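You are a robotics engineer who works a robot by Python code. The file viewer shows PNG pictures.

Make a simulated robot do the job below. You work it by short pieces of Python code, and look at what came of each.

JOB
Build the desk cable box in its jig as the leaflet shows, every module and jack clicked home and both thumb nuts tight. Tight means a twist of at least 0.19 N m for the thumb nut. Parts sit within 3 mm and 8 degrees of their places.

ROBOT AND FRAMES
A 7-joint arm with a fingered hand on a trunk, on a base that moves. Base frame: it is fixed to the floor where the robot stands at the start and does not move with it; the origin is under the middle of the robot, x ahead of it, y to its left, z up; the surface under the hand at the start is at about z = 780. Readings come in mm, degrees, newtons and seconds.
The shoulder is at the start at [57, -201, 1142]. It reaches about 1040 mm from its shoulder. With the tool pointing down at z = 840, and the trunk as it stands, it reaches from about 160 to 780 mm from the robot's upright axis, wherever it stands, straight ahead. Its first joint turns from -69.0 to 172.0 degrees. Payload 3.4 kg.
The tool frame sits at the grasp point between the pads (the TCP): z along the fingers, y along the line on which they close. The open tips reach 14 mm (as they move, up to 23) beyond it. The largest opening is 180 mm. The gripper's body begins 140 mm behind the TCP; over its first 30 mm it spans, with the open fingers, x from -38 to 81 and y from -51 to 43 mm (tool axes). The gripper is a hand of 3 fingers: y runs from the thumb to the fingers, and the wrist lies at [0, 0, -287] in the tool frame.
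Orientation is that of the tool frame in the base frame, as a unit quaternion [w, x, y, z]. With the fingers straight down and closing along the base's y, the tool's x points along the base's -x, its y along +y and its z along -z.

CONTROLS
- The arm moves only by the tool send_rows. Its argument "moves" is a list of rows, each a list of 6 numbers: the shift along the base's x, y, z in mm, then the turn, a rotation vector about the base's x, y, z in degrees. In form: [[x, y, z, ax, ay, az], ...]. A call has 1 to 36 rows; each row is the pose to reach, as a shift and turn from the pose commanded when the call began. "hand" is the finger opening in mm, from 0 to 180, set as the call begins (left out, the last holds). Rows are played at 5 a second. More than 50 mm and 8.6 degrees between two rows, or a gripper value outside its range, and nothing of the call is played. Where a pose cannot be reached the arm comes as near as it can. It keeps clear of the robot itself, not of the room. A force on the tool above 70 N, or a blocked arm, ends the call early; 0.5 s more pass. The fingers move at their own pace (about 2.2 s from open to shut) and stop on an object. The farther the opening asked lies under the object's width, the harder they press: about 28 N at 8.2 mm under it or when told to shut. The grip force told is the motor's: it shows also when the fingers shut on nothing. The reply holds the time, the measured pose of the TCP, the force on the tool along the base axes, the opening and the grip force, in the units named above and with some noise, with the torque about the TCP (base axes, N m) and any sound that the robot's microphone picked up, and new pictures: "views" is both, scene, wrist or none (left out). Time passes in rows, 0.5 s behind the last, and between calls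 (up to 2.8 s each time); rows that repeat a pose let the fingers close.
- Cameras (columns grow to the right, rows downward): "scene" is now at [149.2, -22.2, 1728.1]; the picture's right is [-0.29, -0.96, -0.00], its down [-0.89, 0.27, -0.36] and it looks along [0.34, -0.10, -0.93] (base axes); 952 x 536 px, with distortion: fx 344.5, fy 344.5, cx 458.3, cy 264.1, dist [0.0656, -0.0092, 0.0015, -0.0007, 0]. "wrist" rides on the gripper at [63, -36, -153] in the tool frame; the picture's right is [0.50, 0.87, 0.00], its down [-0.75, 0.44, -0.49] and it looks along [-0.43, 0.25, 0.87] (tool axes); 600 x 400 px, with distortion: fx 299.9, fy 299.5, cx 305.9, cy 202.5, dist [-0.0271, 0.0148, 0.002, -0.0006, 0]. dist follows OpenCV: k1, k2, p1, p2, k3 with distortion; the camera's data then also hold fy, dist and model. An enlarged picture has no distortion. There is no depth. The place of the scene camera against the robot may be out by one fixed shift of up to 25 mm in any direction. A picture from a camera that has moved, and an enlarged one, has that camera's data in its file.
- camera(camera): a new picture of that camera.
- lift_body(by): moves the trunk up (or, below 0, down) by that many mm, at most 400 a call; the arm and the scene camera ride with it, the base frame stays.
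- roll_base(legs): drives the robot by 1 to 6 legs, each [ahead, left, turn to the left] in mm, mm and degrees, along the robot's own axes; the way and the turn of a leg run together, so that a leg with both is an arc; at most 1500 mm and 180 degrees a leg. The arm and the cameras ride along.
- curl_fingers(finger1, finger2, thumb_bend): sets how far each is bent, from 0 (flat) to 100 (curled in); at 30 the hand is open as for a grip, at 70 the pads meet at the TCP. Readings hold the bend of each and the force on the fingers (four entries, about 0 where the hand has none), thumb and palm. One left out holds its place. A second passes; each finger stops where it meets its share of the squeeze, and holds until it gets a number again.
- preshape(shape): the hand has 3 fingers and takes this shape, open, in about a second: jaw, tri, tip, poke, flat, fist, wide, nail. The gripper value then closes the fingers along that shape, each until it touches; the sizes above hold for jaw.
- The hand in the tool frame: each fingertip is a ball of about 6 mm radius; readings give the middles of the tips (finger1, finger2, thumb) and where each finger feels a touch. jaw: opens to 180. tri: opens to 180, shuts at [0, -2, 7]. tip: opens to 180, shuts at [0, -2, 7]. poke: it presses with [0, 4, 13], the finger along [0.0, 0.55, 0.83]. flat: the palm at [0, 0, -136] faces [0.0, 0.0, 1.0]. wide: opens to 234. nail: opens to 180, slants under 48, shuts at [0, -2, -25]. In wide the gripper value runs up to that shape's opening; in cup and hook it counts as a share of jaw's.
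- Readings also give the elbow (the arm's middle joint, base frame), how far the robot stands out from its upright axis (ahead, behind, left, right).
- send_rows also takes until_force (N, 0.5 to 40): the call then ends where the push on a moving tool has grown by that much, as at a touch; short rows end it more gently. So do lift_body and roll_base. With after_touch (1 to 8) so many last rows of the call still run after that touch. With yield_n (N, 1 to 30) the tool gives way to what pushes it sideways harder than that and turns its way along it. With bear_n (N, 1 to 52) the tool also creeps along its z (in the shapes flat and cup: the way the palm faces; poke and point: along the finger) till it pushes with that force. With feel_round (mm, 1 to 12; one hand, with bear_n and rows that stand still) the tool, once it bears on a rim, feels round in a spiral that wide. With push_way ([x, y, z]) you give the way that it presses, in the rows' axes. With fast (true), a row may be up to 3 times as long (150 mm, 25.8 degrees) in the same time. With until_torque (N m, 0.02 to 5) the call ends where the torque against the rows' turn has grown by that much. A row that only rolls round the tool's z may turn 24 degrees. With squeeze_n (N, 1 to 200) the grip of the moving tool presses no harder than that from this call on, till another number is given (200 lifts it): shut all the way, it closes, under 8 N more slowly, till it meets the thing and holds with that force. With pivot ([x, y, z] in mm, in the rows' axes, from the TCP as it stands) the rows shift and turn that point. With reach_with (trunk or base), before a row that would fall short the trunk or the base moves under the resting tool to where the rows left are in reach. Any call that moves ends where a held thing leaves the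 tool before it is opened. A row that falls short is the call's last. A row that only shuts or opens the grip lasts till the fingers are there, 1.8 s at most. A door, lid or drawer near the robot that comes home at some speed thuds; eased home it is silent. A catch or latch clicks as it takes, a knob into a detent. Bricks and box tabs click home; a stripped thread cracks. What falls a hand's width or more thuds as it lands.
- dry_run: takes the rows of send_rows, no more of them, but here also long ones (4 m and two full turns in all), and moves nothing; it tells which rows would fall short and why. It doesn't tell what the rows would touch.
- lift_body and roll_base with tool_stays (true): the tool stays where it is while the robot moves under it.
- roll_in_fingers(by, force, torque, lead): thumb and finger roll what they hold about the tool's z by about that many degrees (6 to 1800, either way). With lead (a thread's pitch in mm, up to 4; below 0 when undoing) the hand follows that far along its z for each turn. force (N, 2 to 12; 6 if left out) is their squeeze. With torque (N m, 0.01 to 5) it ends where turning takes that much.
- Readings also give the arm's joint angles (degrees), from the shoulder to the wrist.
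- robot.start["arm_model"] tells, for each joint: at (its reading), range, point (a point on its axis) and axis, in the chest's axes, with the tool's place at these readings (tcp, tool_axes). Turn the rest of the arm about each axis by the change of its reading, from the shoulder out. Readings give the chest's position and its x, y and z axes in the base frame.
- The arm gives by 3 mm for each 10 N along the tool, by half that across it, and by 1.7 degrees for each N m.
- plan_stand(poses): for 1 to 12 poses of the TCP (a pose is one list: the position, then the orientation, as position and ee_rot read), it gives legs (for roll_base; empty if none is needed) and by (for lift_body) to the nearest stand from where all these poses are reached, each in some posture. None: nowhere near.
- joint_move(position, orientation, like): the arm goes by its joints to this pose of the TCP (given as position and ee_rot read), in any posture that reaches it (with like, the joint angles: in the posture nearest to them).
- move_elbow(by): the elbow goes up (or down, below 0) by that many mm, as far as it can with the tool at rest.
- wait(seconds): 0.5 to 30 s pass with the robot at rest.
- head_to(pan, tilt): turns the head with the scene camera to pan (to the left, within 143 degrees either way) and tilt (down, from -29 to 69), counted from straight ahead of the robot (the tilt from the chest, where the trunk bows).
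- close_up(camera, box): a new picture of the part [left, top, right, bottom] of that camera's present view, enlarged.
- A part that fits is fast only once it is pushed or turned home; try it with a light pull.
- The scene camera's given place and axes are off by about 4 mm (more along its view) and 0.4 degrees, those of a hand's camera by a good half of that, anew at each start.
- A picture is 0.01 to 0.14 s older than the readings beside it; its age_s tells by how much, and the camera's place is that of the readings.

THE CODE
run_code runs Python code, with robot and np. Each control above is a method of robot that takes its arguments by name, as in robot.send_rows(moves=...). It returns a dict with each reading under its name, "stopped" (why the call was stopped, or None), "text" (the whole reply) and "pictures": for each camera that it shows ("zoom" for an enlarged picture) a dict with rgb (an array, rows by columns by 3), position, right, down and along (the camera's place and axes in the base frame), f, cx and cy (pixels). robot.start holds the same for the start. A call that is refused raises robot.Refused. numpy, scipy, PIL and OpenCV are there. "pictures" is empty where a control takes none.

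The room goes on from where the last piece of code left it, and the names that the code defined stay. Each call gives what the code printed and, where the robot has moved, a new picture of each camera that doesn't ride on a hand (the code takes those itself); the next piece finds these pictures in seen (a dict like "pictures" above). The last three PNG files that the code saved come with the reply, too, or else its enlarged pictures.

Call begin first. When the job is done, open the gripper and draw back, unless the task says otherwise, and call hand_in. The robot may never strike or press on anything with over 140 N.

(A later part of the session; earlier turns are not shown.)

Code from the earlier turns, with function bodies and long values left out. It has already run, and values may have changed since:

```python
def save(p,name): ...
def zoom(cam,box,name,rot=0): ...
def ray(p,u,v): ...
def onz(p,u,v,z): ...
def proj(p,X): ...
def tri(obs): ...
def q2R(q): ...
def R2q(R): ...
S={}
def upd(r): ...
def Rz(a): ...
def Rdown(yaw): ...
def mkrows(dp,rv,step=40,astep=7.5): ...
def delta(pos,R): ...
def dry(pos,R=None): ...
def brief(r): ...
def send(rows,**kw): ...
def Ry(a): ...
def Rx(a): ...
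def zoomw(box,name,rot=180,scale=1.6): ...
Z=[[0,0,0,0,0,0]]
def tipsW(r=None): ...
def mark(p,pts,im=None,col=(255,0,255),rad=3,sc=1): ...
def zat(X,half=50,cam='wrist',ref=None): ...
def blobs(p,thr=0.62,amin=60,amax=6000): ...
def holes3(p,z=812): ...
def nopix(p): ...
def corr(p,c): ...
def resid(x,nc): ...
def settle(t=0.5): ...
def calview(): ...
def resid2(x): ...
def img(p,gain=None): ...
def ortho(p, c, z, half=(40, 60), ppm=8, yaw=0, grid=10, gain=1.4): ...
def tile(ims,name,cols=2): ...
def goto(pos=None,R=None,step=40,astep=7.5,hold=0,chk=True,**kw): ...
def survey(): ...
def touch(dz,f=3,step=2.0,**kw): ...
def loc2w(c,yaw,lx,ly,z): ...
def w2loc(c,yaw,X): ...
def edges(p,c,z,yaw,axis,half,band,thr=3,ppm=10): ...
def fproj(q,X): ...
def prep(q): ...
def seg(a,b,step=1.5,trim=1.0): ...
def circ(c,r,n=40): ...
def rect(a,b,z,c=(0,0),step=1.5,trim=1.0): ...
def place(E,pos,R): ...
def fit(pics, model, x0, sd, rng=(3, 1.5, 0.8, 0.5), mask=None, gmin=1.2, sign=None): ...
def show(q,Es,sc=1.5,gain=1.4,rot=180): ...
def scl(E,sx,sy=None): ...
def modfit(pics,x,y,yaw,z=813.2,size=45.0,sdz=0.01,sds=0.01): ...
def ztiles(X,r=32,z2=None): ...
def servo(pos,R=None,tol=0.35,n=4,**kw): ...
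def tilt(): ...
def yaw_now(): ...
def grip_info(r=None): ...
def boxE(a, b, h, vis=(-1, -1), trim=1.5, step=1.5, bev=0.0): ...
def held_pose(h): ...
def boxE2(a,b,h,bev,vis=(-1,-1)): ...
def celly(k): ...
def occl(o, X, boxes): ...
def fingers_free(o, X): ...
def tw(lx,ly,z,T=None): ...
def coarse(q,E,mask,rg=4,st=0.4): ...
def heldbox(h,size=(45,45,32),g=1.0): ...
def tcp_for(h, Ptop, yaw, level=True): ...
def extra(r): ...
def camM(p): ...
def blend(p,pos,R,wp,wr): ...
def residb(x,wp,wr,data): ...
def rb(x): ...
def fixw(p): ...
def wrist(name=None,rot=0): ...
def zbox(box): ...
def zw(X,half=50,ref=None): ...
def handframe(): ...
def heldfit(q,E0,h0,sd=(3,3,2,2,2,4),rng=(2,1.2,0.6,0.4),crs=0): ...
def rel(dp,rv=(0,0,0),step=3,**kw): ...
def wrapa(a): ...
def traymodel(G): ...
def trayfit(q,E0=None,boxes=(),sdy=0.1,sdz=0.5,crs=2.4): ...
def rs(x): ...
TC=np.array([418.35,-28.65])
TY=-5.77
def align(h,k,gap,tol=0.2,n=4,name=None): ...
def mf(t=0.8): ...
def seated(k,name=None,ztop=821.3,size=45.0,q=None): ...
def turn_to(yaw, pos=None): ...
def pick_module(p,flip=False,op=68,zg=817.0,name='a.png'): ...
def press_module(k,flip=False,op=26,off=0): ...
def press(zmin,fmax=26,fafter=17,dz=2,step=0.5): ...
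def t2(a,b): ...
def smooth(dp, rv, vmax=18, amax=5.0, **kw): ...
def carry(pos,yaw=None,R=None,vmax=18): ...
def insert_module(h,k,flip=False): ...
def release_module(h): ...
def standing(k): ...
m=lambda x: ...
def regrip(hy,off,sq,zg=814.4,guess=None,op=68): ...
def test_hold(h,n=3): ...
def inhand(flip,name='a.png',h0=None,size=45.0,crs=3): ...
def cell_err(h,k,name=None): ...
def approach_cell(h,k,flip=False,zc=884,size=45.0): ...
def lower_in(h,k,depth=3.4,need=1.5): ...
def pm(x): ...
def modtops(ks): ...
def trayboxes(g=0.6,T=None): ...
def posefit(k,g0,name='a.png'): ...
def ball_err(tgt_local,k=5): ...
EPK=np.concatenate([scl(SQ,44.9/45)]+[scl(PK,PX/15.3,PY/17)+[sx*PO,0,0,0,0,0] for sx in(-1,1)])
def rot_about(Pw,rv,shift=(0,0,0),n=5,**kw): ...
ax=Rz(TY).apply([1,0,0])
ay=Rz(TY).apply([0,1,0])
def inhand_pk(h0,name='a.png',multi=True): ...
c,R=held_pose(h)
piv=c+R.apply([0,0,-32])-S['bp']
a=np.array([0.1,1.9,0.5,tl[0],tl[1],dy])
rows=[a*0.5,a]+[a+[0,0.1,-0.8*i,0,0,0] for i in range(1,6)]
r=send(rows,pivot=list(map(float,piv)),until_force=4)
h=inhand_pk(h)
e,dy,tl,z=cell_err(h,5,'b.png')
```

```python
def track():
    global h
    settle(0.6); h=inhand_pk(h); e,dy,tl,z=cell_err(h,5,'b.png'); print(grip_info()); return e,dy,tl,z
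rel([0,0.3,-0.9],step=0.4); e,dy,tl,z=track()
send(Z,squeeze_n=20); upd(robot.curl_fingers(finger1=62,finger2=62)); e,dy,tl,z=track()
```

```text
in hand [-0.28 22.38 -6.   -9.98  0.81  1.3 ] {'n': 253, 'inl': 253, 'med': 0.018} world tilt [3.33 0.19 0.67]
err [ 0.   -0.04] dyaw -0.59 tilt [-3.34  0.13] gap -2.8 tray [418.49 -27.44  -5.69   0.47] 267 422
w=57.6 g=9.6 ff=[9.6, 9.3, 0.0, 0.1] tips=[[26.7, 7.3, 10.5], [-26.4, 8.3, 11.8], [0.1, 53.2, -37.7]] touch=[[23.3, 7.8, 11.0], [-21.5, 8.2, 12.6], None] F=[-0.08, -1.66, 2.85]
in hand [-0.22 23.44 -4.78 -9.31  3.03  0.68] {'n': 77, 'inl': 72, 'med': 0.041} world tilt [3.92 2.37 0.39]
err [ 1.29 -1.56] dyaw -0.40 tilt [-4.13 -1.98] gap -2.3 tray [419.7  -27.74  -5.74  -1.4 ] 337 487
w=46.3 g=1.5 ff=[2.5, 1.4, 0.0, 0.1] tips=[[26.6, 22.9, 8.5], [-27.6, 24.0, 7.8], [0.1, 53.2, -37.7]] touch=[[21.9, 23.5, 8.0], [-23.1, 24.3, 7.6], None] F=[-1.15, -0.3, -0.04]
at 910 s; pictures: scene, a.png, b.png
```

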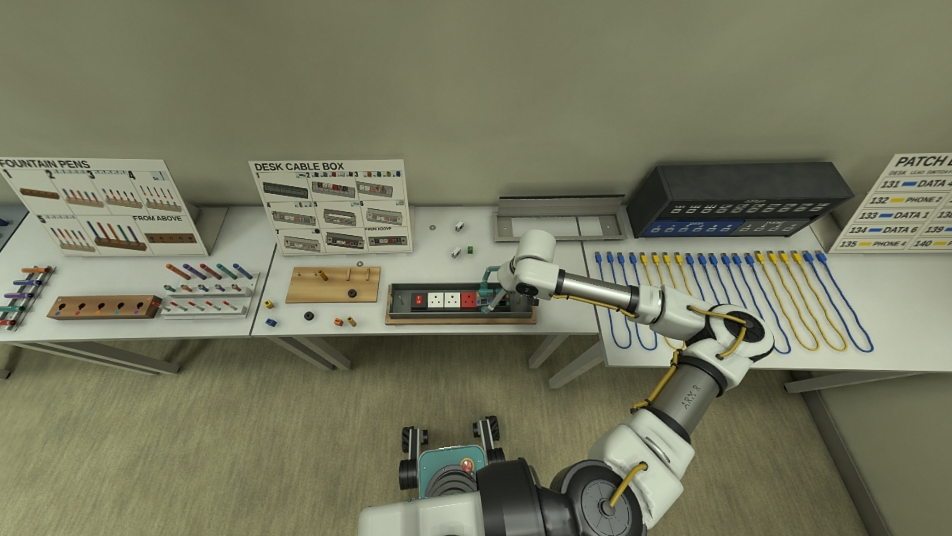

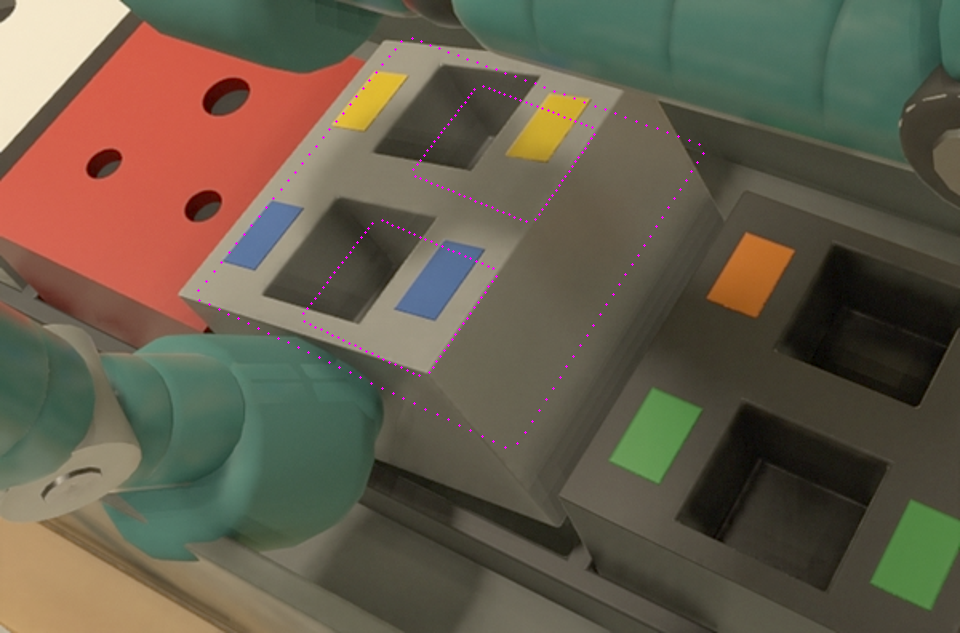

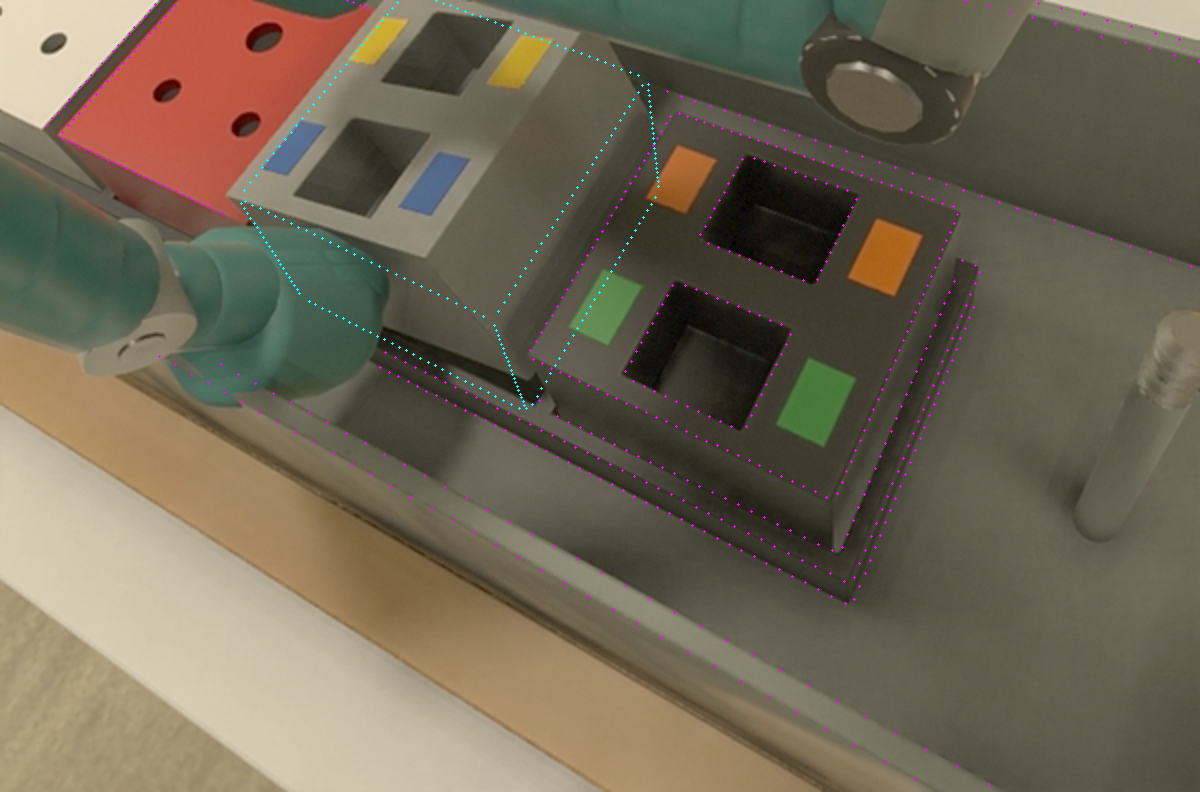

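```python
def inhand_search(gs,name='a.png'):
    wrist(); c,R=held_pose(gs[0]); q=ztiles(c,42,c[2]-32); best=None
    for g in gs:
        try: h,info,E=heldfit(q,EPK,g,sd=(3,4,4,6,3,3),rng=(3,2,1.2,0.7,0.4))
        except Exception as ex: continue
        if best is None or info['inl']>best[1]['inl']: best=(h,info,E)
        if info['inl']>225: break
    h,info,E=best; c,R=held_pose(h)
    print('in hand',h,info,'world tilt',(Rz(-TY)*R).as_rotvec(degrees=True))
    if name: show(q,[E],1.6,1.5).save(name)
    return h
def corners(h,k=5):
    c,R=held_pose(h)
    for nm,sy,z in (('top R',-1,0),('top L',1,0),('bot R',-1,-32),('bot L',1,-32)):
        P=c+R.apply([0,sy*22.5,z]); l=w2loc(TC+[0.7,0.7],TY,P); print(nm,np.round([l[0],l[1]-celly(k),P[2]],1),end='; ')
    print()
wrist(); q=ztiles(held_pose(h)[0],42); show(q,[],1.6,1.5).save('b.png')
h=inhand_search([[0,y,z,a,0,0] for a in (-38,-42,-34) for y in (33,35,31) for z in (-7,-4,-10)]); corners(h); print(grip_info())
```

```text
in hand [  0.67  31.07  -3.77 -28.76   1.38   0.37] {'n': 249, 'inl': 249, 'med': 0.027} world tilt [-15.53   0.88  -0.25]
top R [  1.5 -15.  838.1]; top L [  1.6  28.4 826. ]; bot R [  0.9 -23.5 807.3]; bot L [  1.   19.8 795.2]; 
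w=46.3 g=1.5 ff=[2.5, 1.4, 0.0, 0.1] tips=[[26.6, 22.9, 8.5], [-27.6, 24.0, 7.8], [0.1, 53.2, -37.7]] touch=[[21.9, 23.5, 8.0], [-23.1, 24.3, 7.6], None] F=[-1.15, -0.3, -0.04]
at 910 s; pictures: b.png, a.png
```

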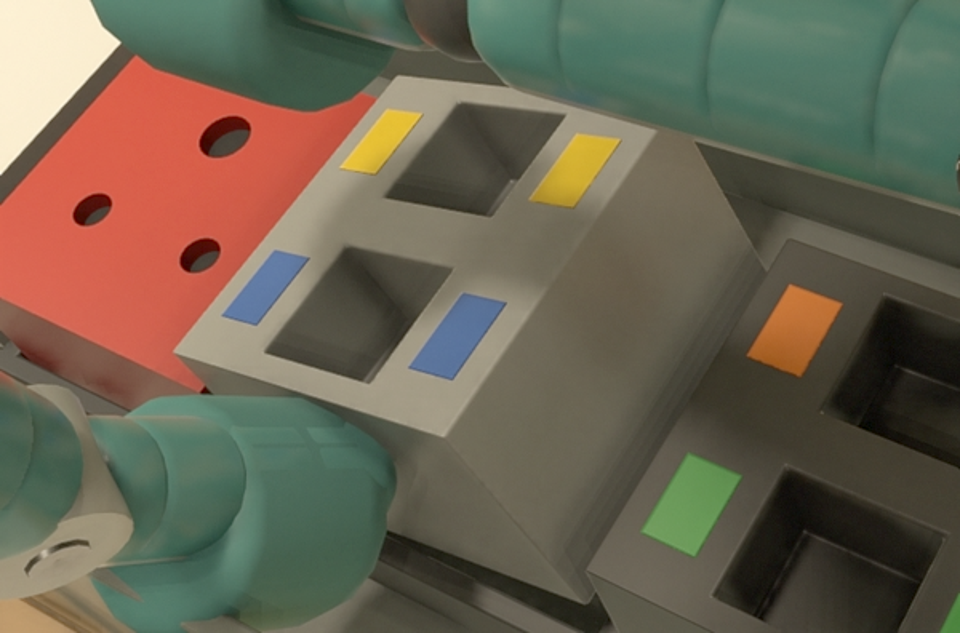

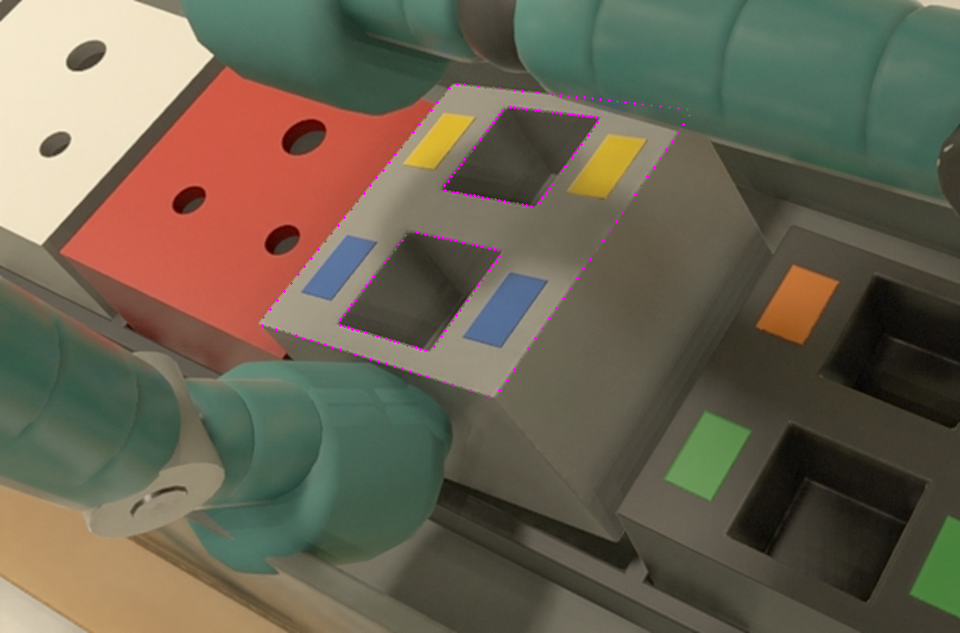

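```python
def wtilt(h): return (Rz(-TY)*held_pose(h)[1]).as_rotvec(degrees=True)
for i in range(2):
    c,R=held_pose(h); Pw=c+R.apply([0,-22.5,-32]); a_=-wtilt(h)[0]/(2-i)
    rot_about(Pw,ax*a_,ay*0.5+ax*(-0.4)+[0,0,-2.2],n=6); settle(0.6); print(grip_info())
    h=inhand_search([h+[0,dy_,0,da,0,0] for dy_,da in ((0,0),(0,-3),(0,-6),(2,-3),(-2,0),(2,-6))]); corners(h)
```

```text
w=46.1 g=1.6 ff=[2.3, 1.6, 0.1, 0.0] tips=[[26.6, 22.9, 8.5], [-27.6, 24.0, 7.8], [0.1, 53.2, -37.7]] touch=[[22.1, 22.8, 8.1], [-22.7, 24.4, 7.3], None] F=[-0.94, 0.02, -0.22]
in hand [  0.96  31.43  -4.63 -34.48   1.61   0.19] {'n': 239, 'inl': 239, 'med': 0.029} world tilt [-13.35   1.39  -0.33]
top R [  1.2 -16.8 839.4]; top L [  1.4  27.  829.1]; bot R [  0.4 -24.2 808.3]; bot L [  0.6  19.6 797.9]; 
w=45.6 g=2.2 ff=[2.0, 2.1, 0.0, 0.1] tips=[[26.6, 22.9, 8.5], [-27.7, 22.8, 8.4], [0.1, 53.2, -37.7]] touch=[[21.5, 23.3, 7.9], [-23.0, 23.3, 7.6], None] F=[-0.31, -0.53, -0.41]
in hand [  1.4   31.35  -4.61 -33.2    1.17  -0.57] {'n': 251, 'inl': 250, 'med': 0.039} world tilt [ 1.2   1.17 -1.16]
top R [  0.5 -26.  837. ]; top L [  1.4  19.  837.9]; bot R [ -0.2 -25.3 805. ]; bot L [  0.8  19.6 805.9];
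at 915 s; pictures: scene, a.png
```

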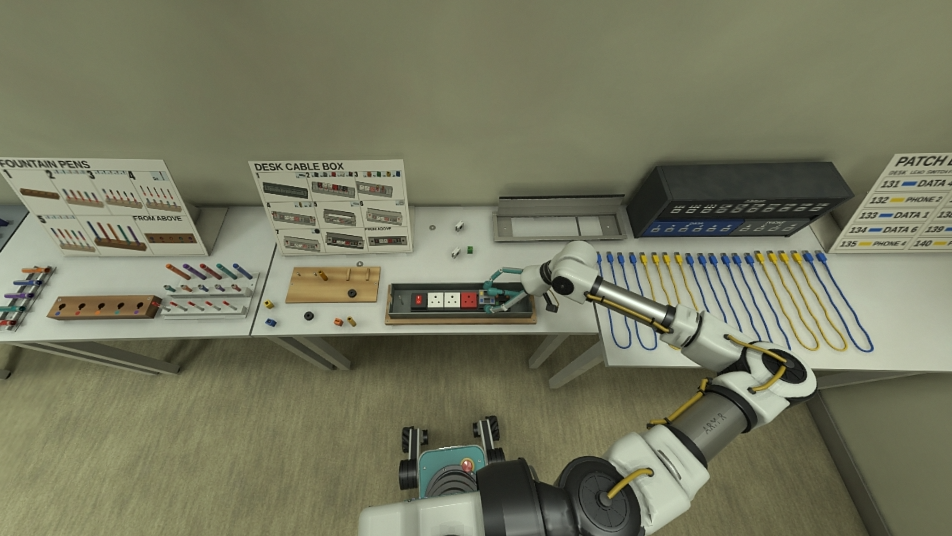

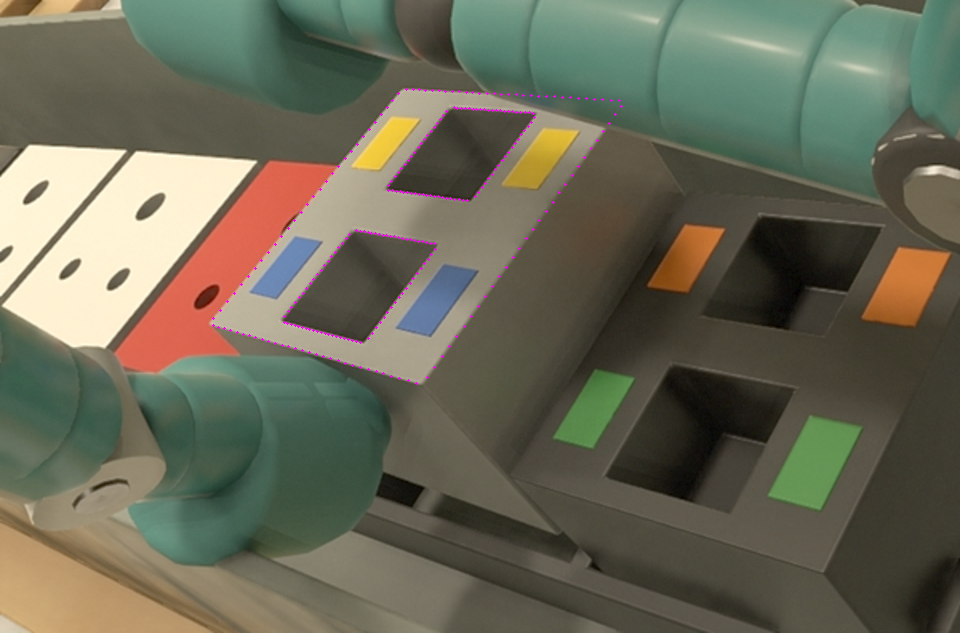

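```python
def track():
    global h
    settle(0.6); h=inhand_search([h+[0,dy_,0,da,0,0] for dy_,da in ((0,0),(0,-3),(0,3),(2,-3),(-2,0),(2,-6),(0,-6))]); e,dy,tl,z=cell_err(h,5,'b.png'); print(grip_info()); return e,dy,tl,z
def fix(e,dy,tl,dz,g=1.0,**kw):
    c,R=held_pose(h); return rot_about(c+R.apply([0,0,-32]),[tl[0]*g,tl[1]*g,dy*g],[e[0]*g,e[1]*g,dz],n=3,**kw)
e,dy,tl,z=cell_err(h,5); fix(e,dy,tl,2-z); e,dy,tl,z=track()
```

```text
err [-0.62  2.01] dyaw 1.10 tilt [-1.32 -1.03] gap 5.3 tray [418.56 -28.78  -5.81  -0.88] 438 579
in hand [  1.37  31.34  -4.59 -33.18   1.19  -0.56] {'n': 251, 'inl': 251, 'med': 0.034} world tilt [ 0.21  0.12 -0.08]
err [ 0.36 -0.32] dyaw 0.00 tilt [-0.23 -0.09] gap 2.2 tray [420.03 -27.55  -5.84  -0.96] 418 569
w=45.6 g=1.1 ff=[2.0, 2.0, 0.0, 0.1] tips=[[26.6, 22.9, 8.5], [-27.7, 22.8, 8.4], [0.1, 53.2, -37.7]] touch=[[22.2, 23.7, 8.7], [-22.7, 24.7, 7.7], None] F=[0.15, 0.03, 0.01]
at 918 s; pictures: scene, a.png, b.png
```

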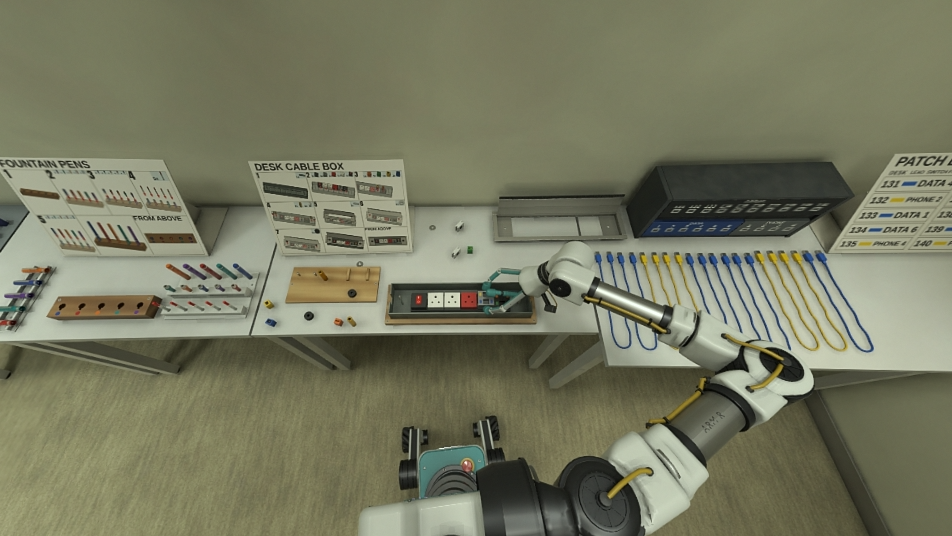

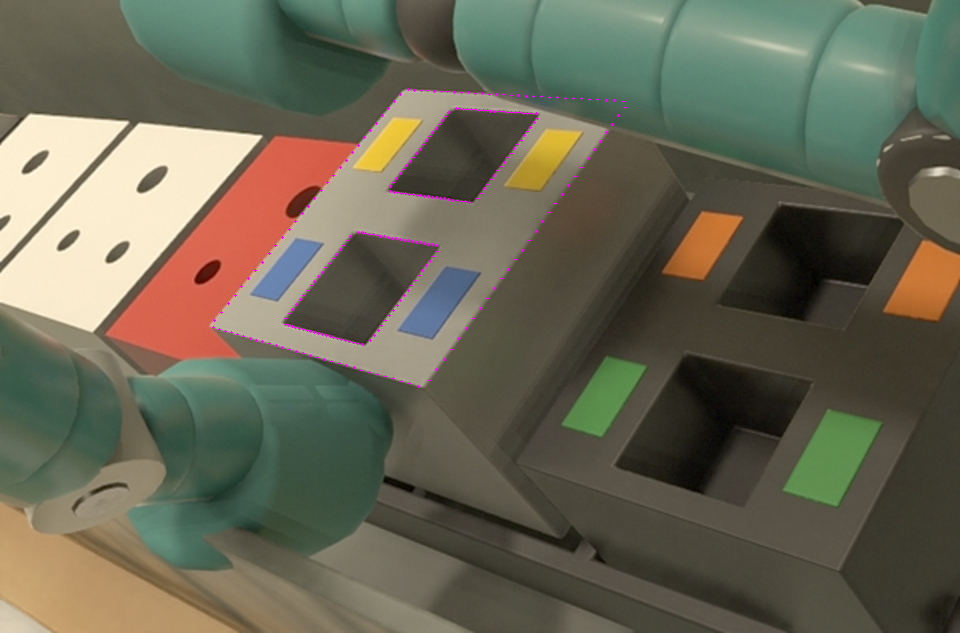

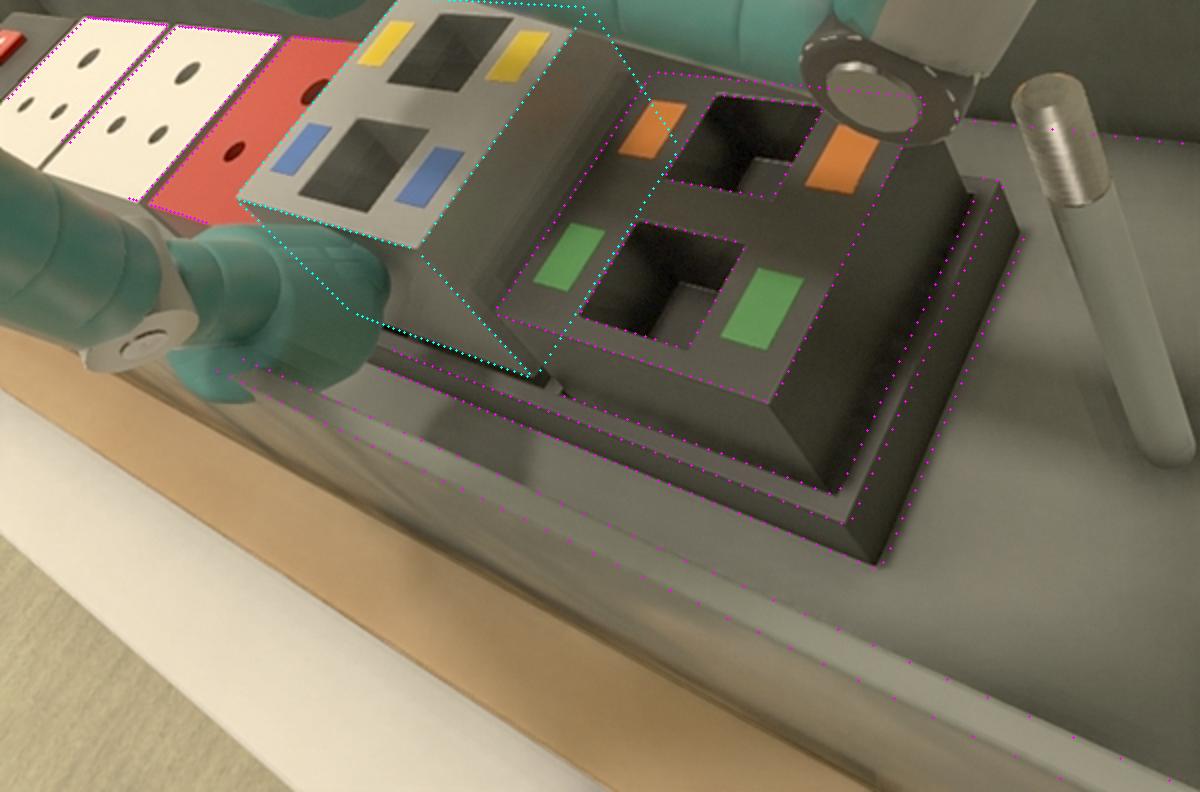

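```python
r=send([[e[0]*0.5,e[1]*0.5,-i*0.6,0,0,0] for i in range(1,10)],until_force=3); extra(r); e,dy,tl,z=track(); corners(h)
```

```text
in hand [  1.38  31.56  -4.46 -34.06   1.32  -0.65] {'n': 252, 'inl': 252, 'med': 0.035} world tilt [-0.7   0.29 -0.21]
err [0.14 0.  ] dyaw 0.13 tilt [ 0.67 -0.37] gap -1.8 tray [419.98 -28.3   -5.86  -1.01] 410 545
w=45.5 g=2.2 ff=[2.3, 2.0, 0.0, 0.1] tips=[[26.6, 22.9, 8.5], [-27.3, 24.8, 8.4], [0.1, 53.2, -37.7]] touch=[[23.1, 24.1, 5.8], [-23.3, 24.6, 8.1], None] F=[0.11, -0.36, 0.59]
top R [  0.8 -22.4 830.6]; top L [  1.   22.6 830. ]; bot R [  0.6 -22.8 798.6]; bot L [  0.8  22.2 798. ];
at 921 s; pictures: scene, a.png, b.png
```

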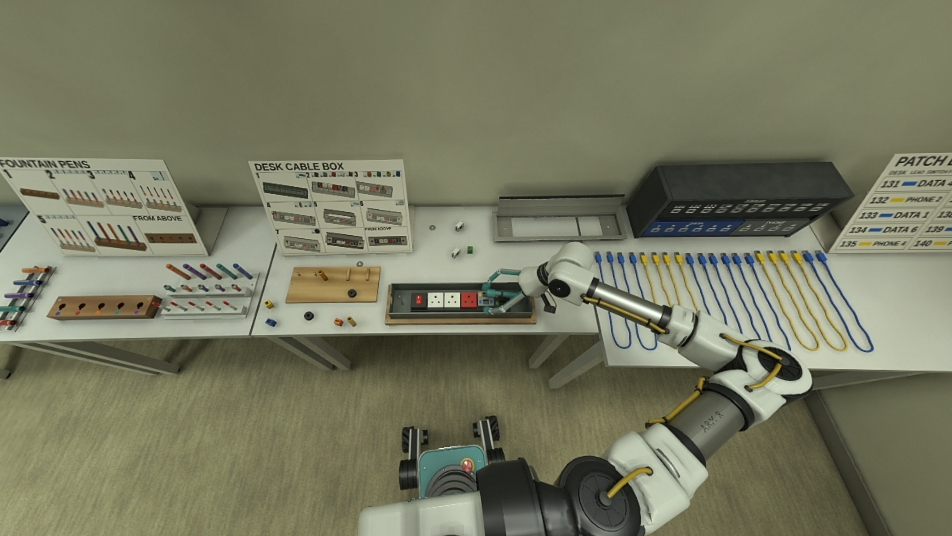

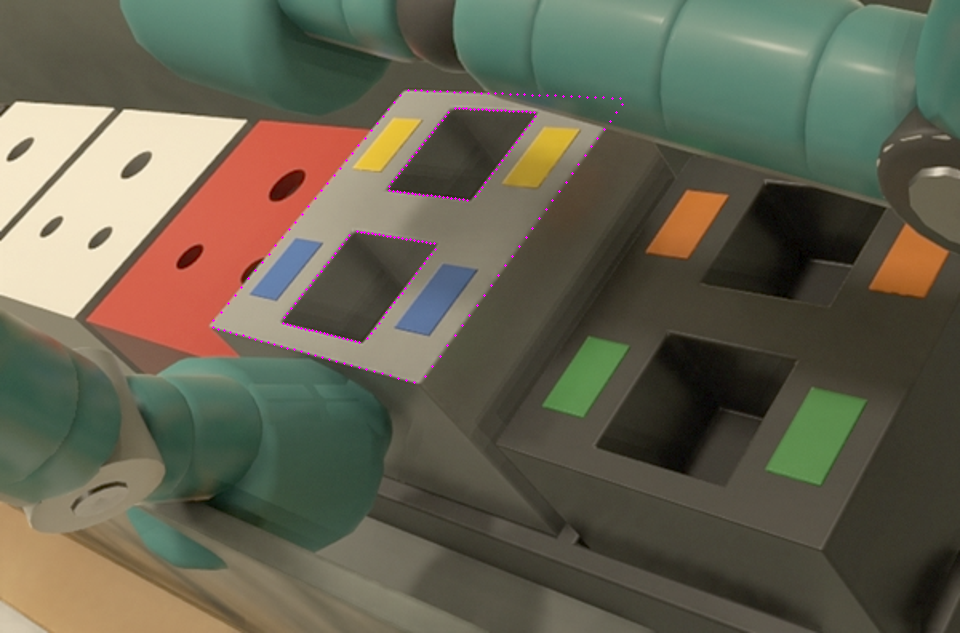

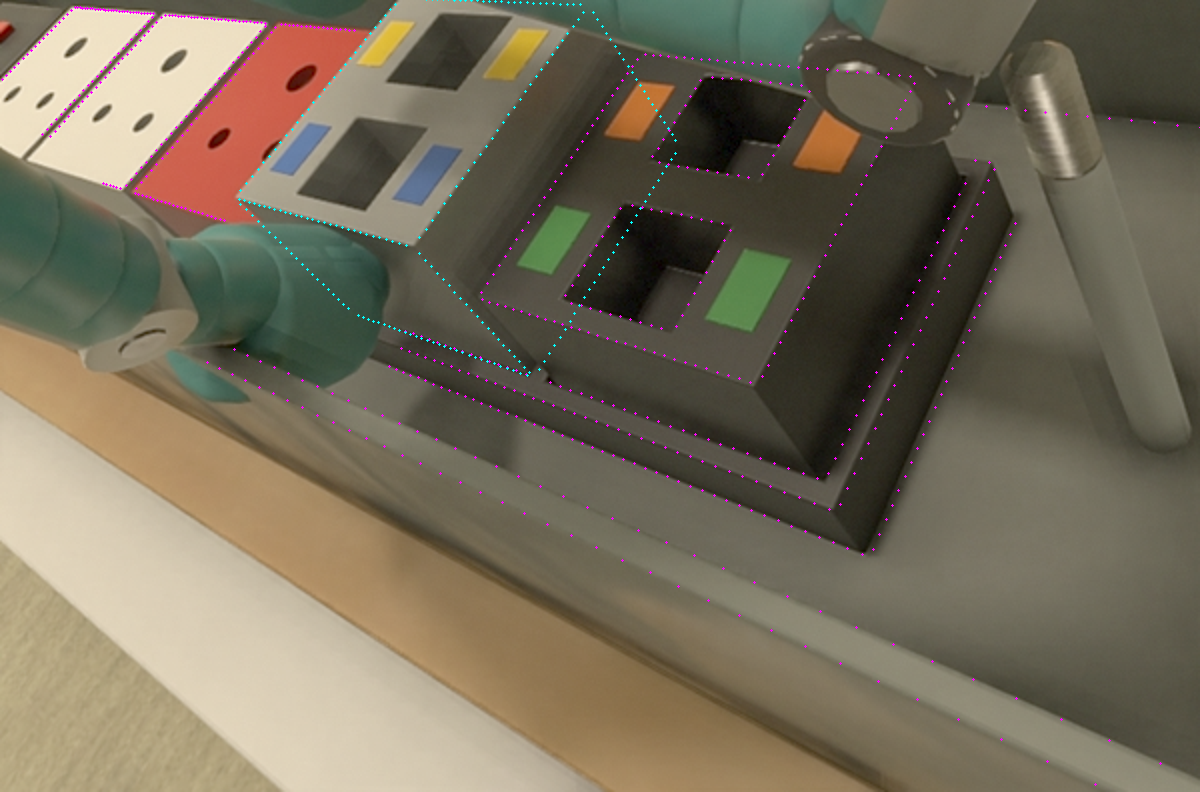

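```python
rel([0,0.2,-1.2],step=0.4); settle(0.5); print(grip_info())
upd(robot.curl_fingers(finger1=56,finger2=56)); print(grip_info())
e,dy,tl,z=track(); corners(h)
```

```text
w=45.7 g=2.5 ff=[3.2, 2.1, 0.1, 0.2] tips=[[25.7, 23.8, 7.9], [-27.3, 24.8, 8.4], [0.1, 53.2, -37.7]] touch=[[27.9, 25.0, 4.4], [-24.6, 23.3, 8.2], None] F=[-0.31, -0.64, 1.55]
w=46.0 g=3.0 ff=[5.0, 0.5, 0.0, 0.0] tips=[[27.3, 24.0, 7.6], [-29.1, 24.0, 9.4], [0.1, 53.2, -37.7]] touch=[[34.2, 26.1, -0.8], [-22.3, 24.0, 8.8], None] F=[1.29, -0.13, 1.5]
in hand [  0.5   29.61  -1.77 -28.75   1.37  -0.07] {'n': 251, 'inl': 251, 'med': 0.024} world tilt [4.65 0.44 0.33]
err [0.66 0.31] dyaw -0.47 tilt [-4.59  0.08] gap -1.5 tray [419.16 -28.    -5.76  -0.88] 387 516
w=45.1 g=2.7 ff=[3.1, 1.6, 0.0, 0.1] tips=[[27.4, 24.1, 6.8], [-27.8, 22.7, 9.3], [0.1, 53.2, -37.7]] touch=[[39.4, 27.6, -3.9], [-35.0, 25.5, 0.5], [0.0, -40.3, -66.7]] F=[2.26, -0.62, 3.21]
top R [ -0.1 -25.4 828.8]; top L [ -0.5  19.5 832.4]; bot R [ -0.3 -22.8 796.9]; bot L [ -0.7  22.  800.5];
at 925 s; pictures: scene, a.png, b.png
```

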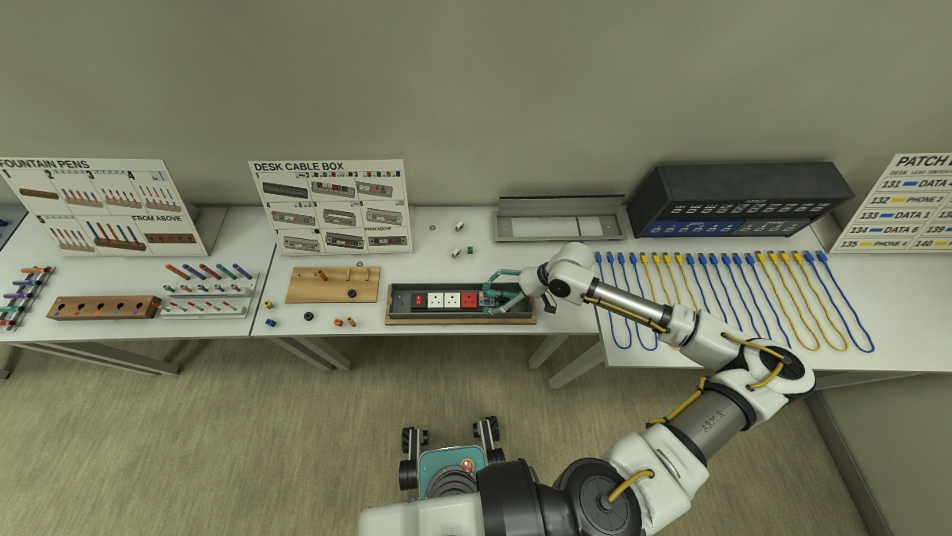

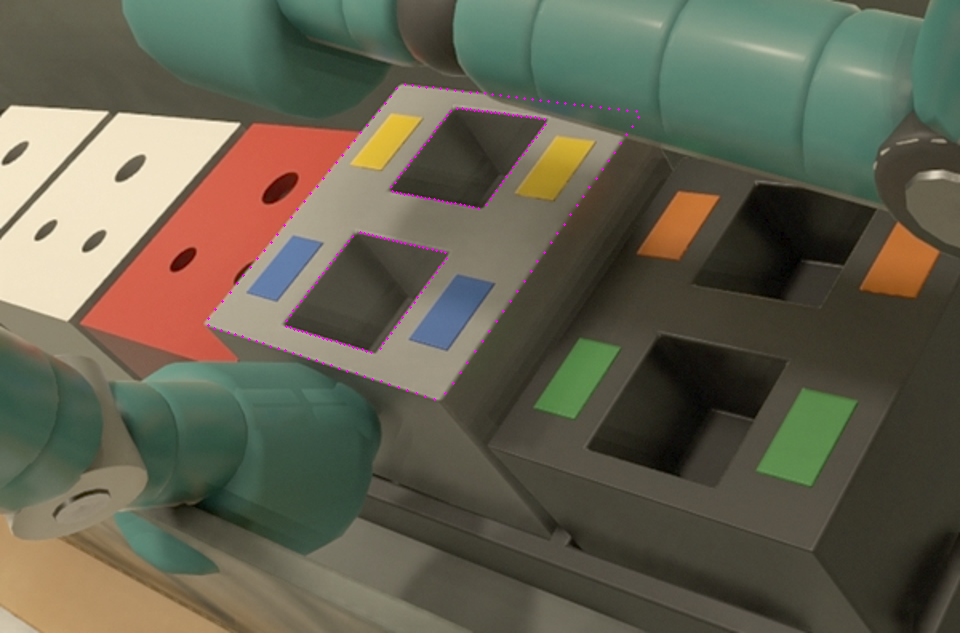

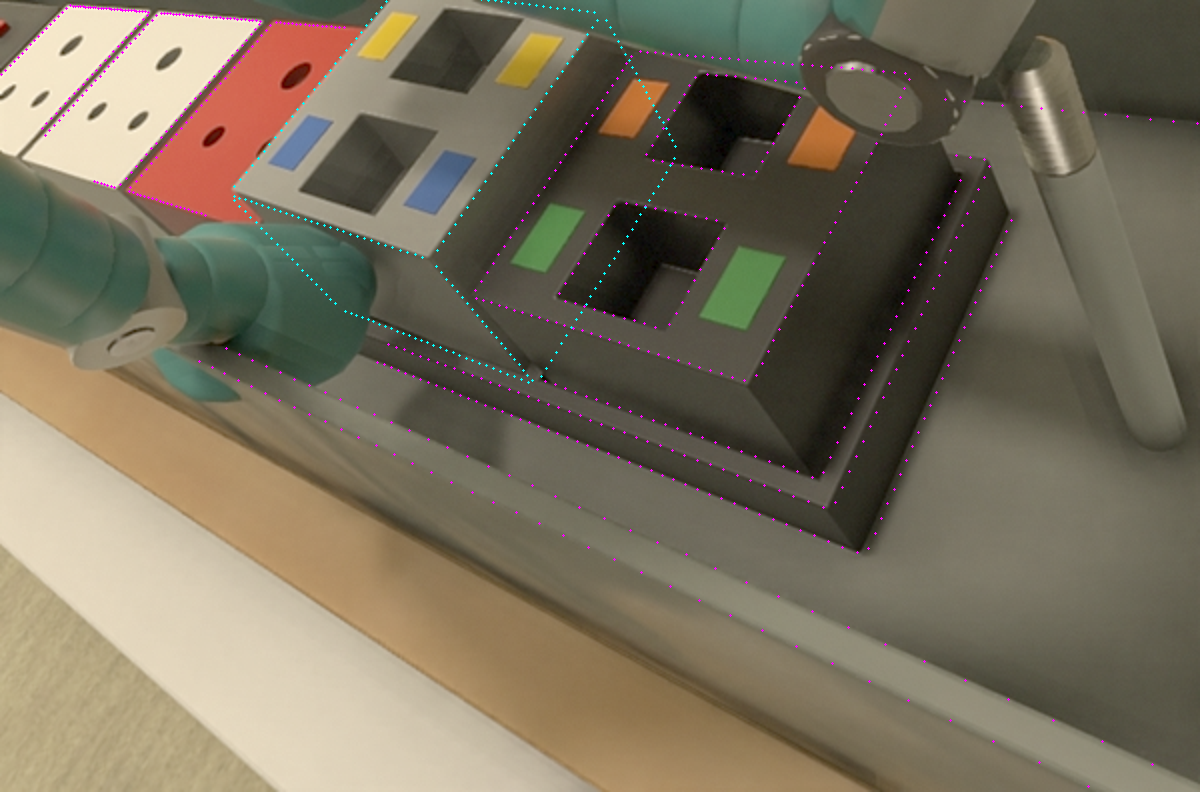

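```python
rows=[np.r_[ay*min(i,3)*0.7+ax*0.15*min(i,3)+[0,0,i*0.8],0,0,0] for i in range(1,8)]
r=send(rows); extra(r); settle(0.6); print(grip_info())
r=rel([0,0,18],step=1.5); print(grip_info())
x=posefit(5,[[0,y,z,a,0,0] for y,z,a in ((0,830.5,0),(-2.5,830.5,4.5),(2,830.5,-3),(-4.6,825.5,17.5))])
```

```text
! stopped in row 3: the held thing left the tool; the commanded pose is now the measured one
w=45.1 g=1.5 ff=[2.4, 0.2, 0.0, 0.1] tips=[[27.5, 26.3, 7.8], [-31.5, 25.6, 6.2], [0.1, 53.2, -37.7]] touch=[[33.7, 28.3, 0.8], None, None] F=[1.98, -0.24, 1.3]
  ! stopped in row 1: the held thing left the tool; the commanded pose is now the measured one
w=44.9 g=1.5 ff=[3.0, 0.2, 0.0, 0.0] tips=[[28.2, 23.8, 6.2], [-28.7, 23.5, 7.8], [0.1, 53.2, -37.7]] touch=[[44.1, 26.8, -7.1], None, None] F=[2.4, -0.9, 0.5]
pose [ -0.38  -3.98 830.89   6.99  -0.48   0.06] {'n': 244, 'inl': 244, 'med': 0.016}
bottom corners [[-22.6, -22.4, 796.2], [-22.6, 22.2, 801.7], [22.4, -22.4, 796.6], [22.4, 22.3, 802.1]]
at 928 s; pictures: scene, a.png
```

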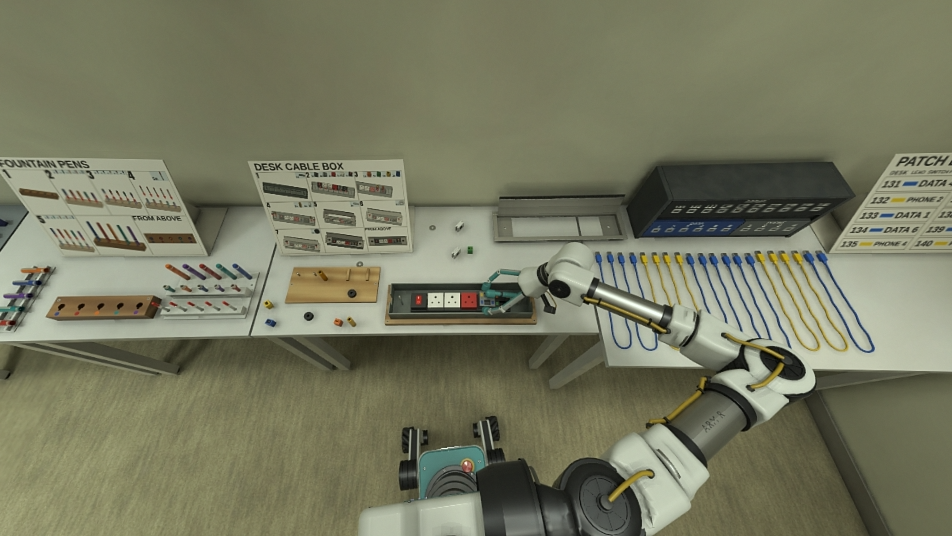

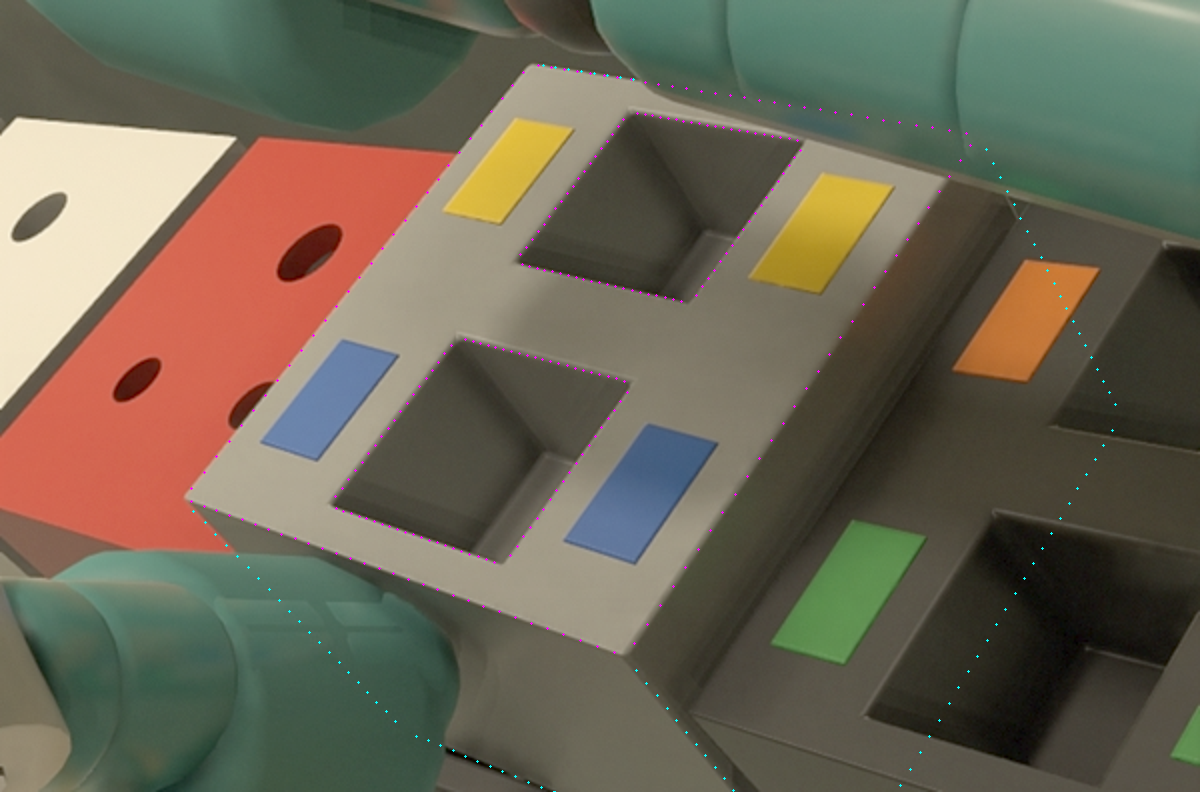

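```python
z0=S['p'][2]
for i in range(8):
    r=rel(ax*(0.8 if i==0 else 0)+[0,0,z0+22-S['p'][2]],step=1.2); settle(0.5); print(S['p'],grip_info())
    if not r['stopped']: break
x=posefit(5,[[0,y,z,a,0,0] for y,z,a in ((-4,830.9,7),(0,830.5,0),(-2.5,830.5,4.5),(2,830.5,-3),(-4.6,825.5,17.5))])
```

```text
! stopped in row 3: the held thing left the tool; the commanded pose is now the measured one
[ 408.  -127.5  819.3] w=48.8 g=2.1 ff=[3.3, 0.7, 0.0, 0.0] tips=[[26.1, 17.6, 9.6], [-29.0, 23.2, 7.4], [0.1, 53.2, -37.7]] touch=[[31.4, 20.7, 0.8], [-23.3, 23.7, 8.2], None] F=[-1.23, 0.58, 4.23]
  ! stopped in row 3: the held thing left the tool; the commanded pose is now the measured one
[ 408.4 -127.8  820.8] w=45.7 g=1.0 ff=[1.9, 0.3, 0.0, 0.1] tips=[[27.3, 22.9, 7.9], [-28.8, 24.3, 8.2], [0.1, 53.2, -37.7]] touch=[[22.1, 22.6, 7.9], None, None] F=[-0.85, 0.82, 0.06]
  ! stopped in row 3: the held thing left the tool; the commanded pose is now the measured one
[ 408.2 -127.9  821.3] w=47.3 g=0.3 ff=[0.1, 0.4, 0.1, 0.0] tips=[[27.2, 22.9, 8.3], [-31.2, 25.4, 8.2], [0.1, 53.2, -37.7]] touch=[None, [-24.7, 24.5, 8.3], None] F=[-0.25, 0.34, 0.57]
[ 407.6 -128.   840. ] w=50.4 g=0.0 ff=[0.0, 0.0, 0.0, 0.0] tips=[[33.8, 19.4, 7.4], [-32.8, 19.8, 7.4], [0.1, 53.2, -37.7]] touch=None F=[-0.06, 0.4, -0.29]
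pose [ -1.39  -9.55 836.9    2.9    4.85  -2.03] {'n': 184, 'inl': 184, 'med': 0.048}
bottom corners [[-27.3, -29.6, 805.9], [-25.6, 15.3, 808.1], [17.5, -31.1, 802.0], [19.2, 13.8, 804.2]]
at 938 s; pictures: scene, a.png
```

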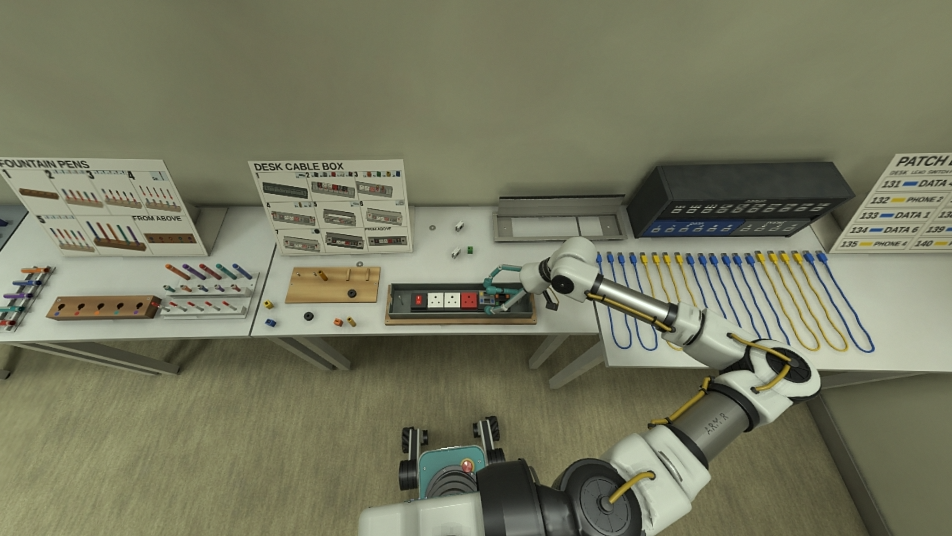

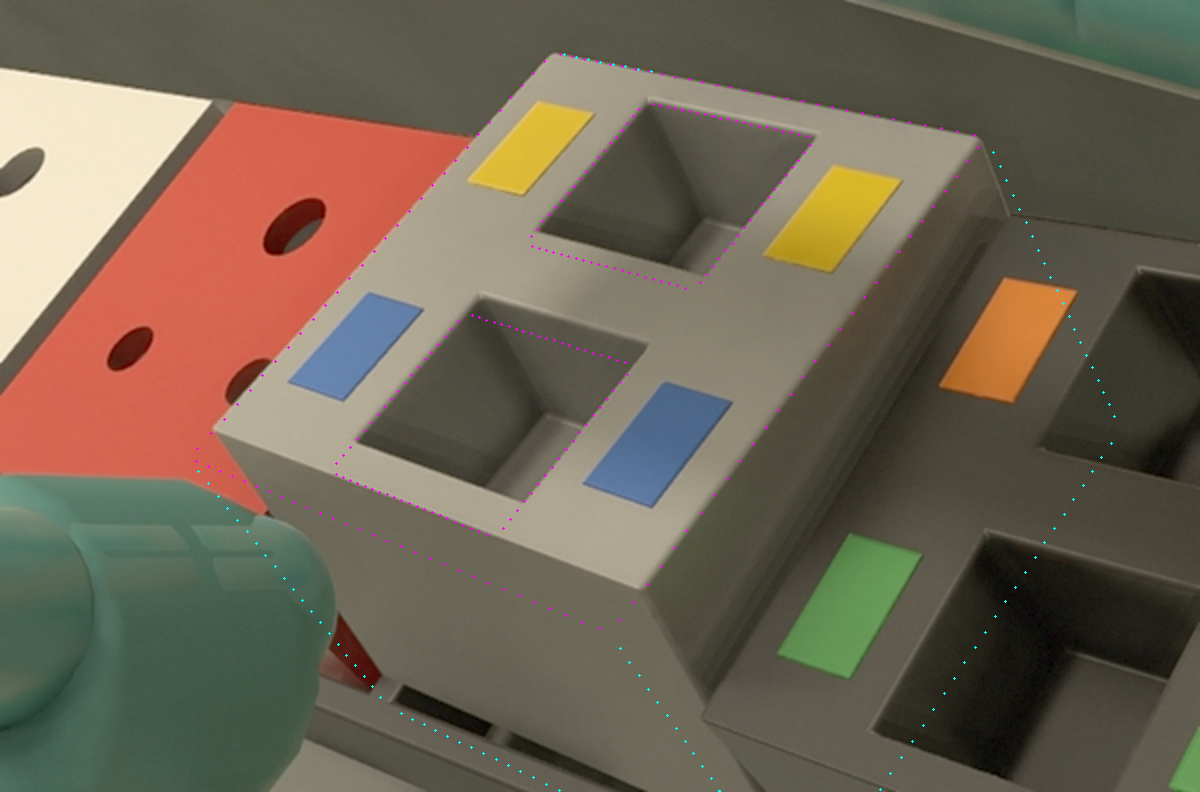

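```python
rel([0,0,45],step=8); settle(); goto(tw(0,celly(5),885),Rdown(TY),step=10,astep=4); send(Z*2,squeeze_n=200); upd(robot.preshape(shape='jaw')); settle(1.0); S['yaw']=TY
x=posefit(5,[[xx,y,z,a,b_,0] for xx,b_ in ((3,6),(0,0),(5,9)) for y,z,a in ((-4,832,7),(-2,832,3),(0,831,0))])
```

```text
pose [  3.42  -3.08 831.46   5.26   7.15  -0.07] {'n': 276, 'inl': 276, 'med': 0.023}
bottom corners [[-23.0, -22.7, 800.6], [-22.7, 22.2, 804.7], [21.6, -22.5, 795.0], [21.9, 22.4, 799.1]]
at 945 s; pictures: scene, a.png
```

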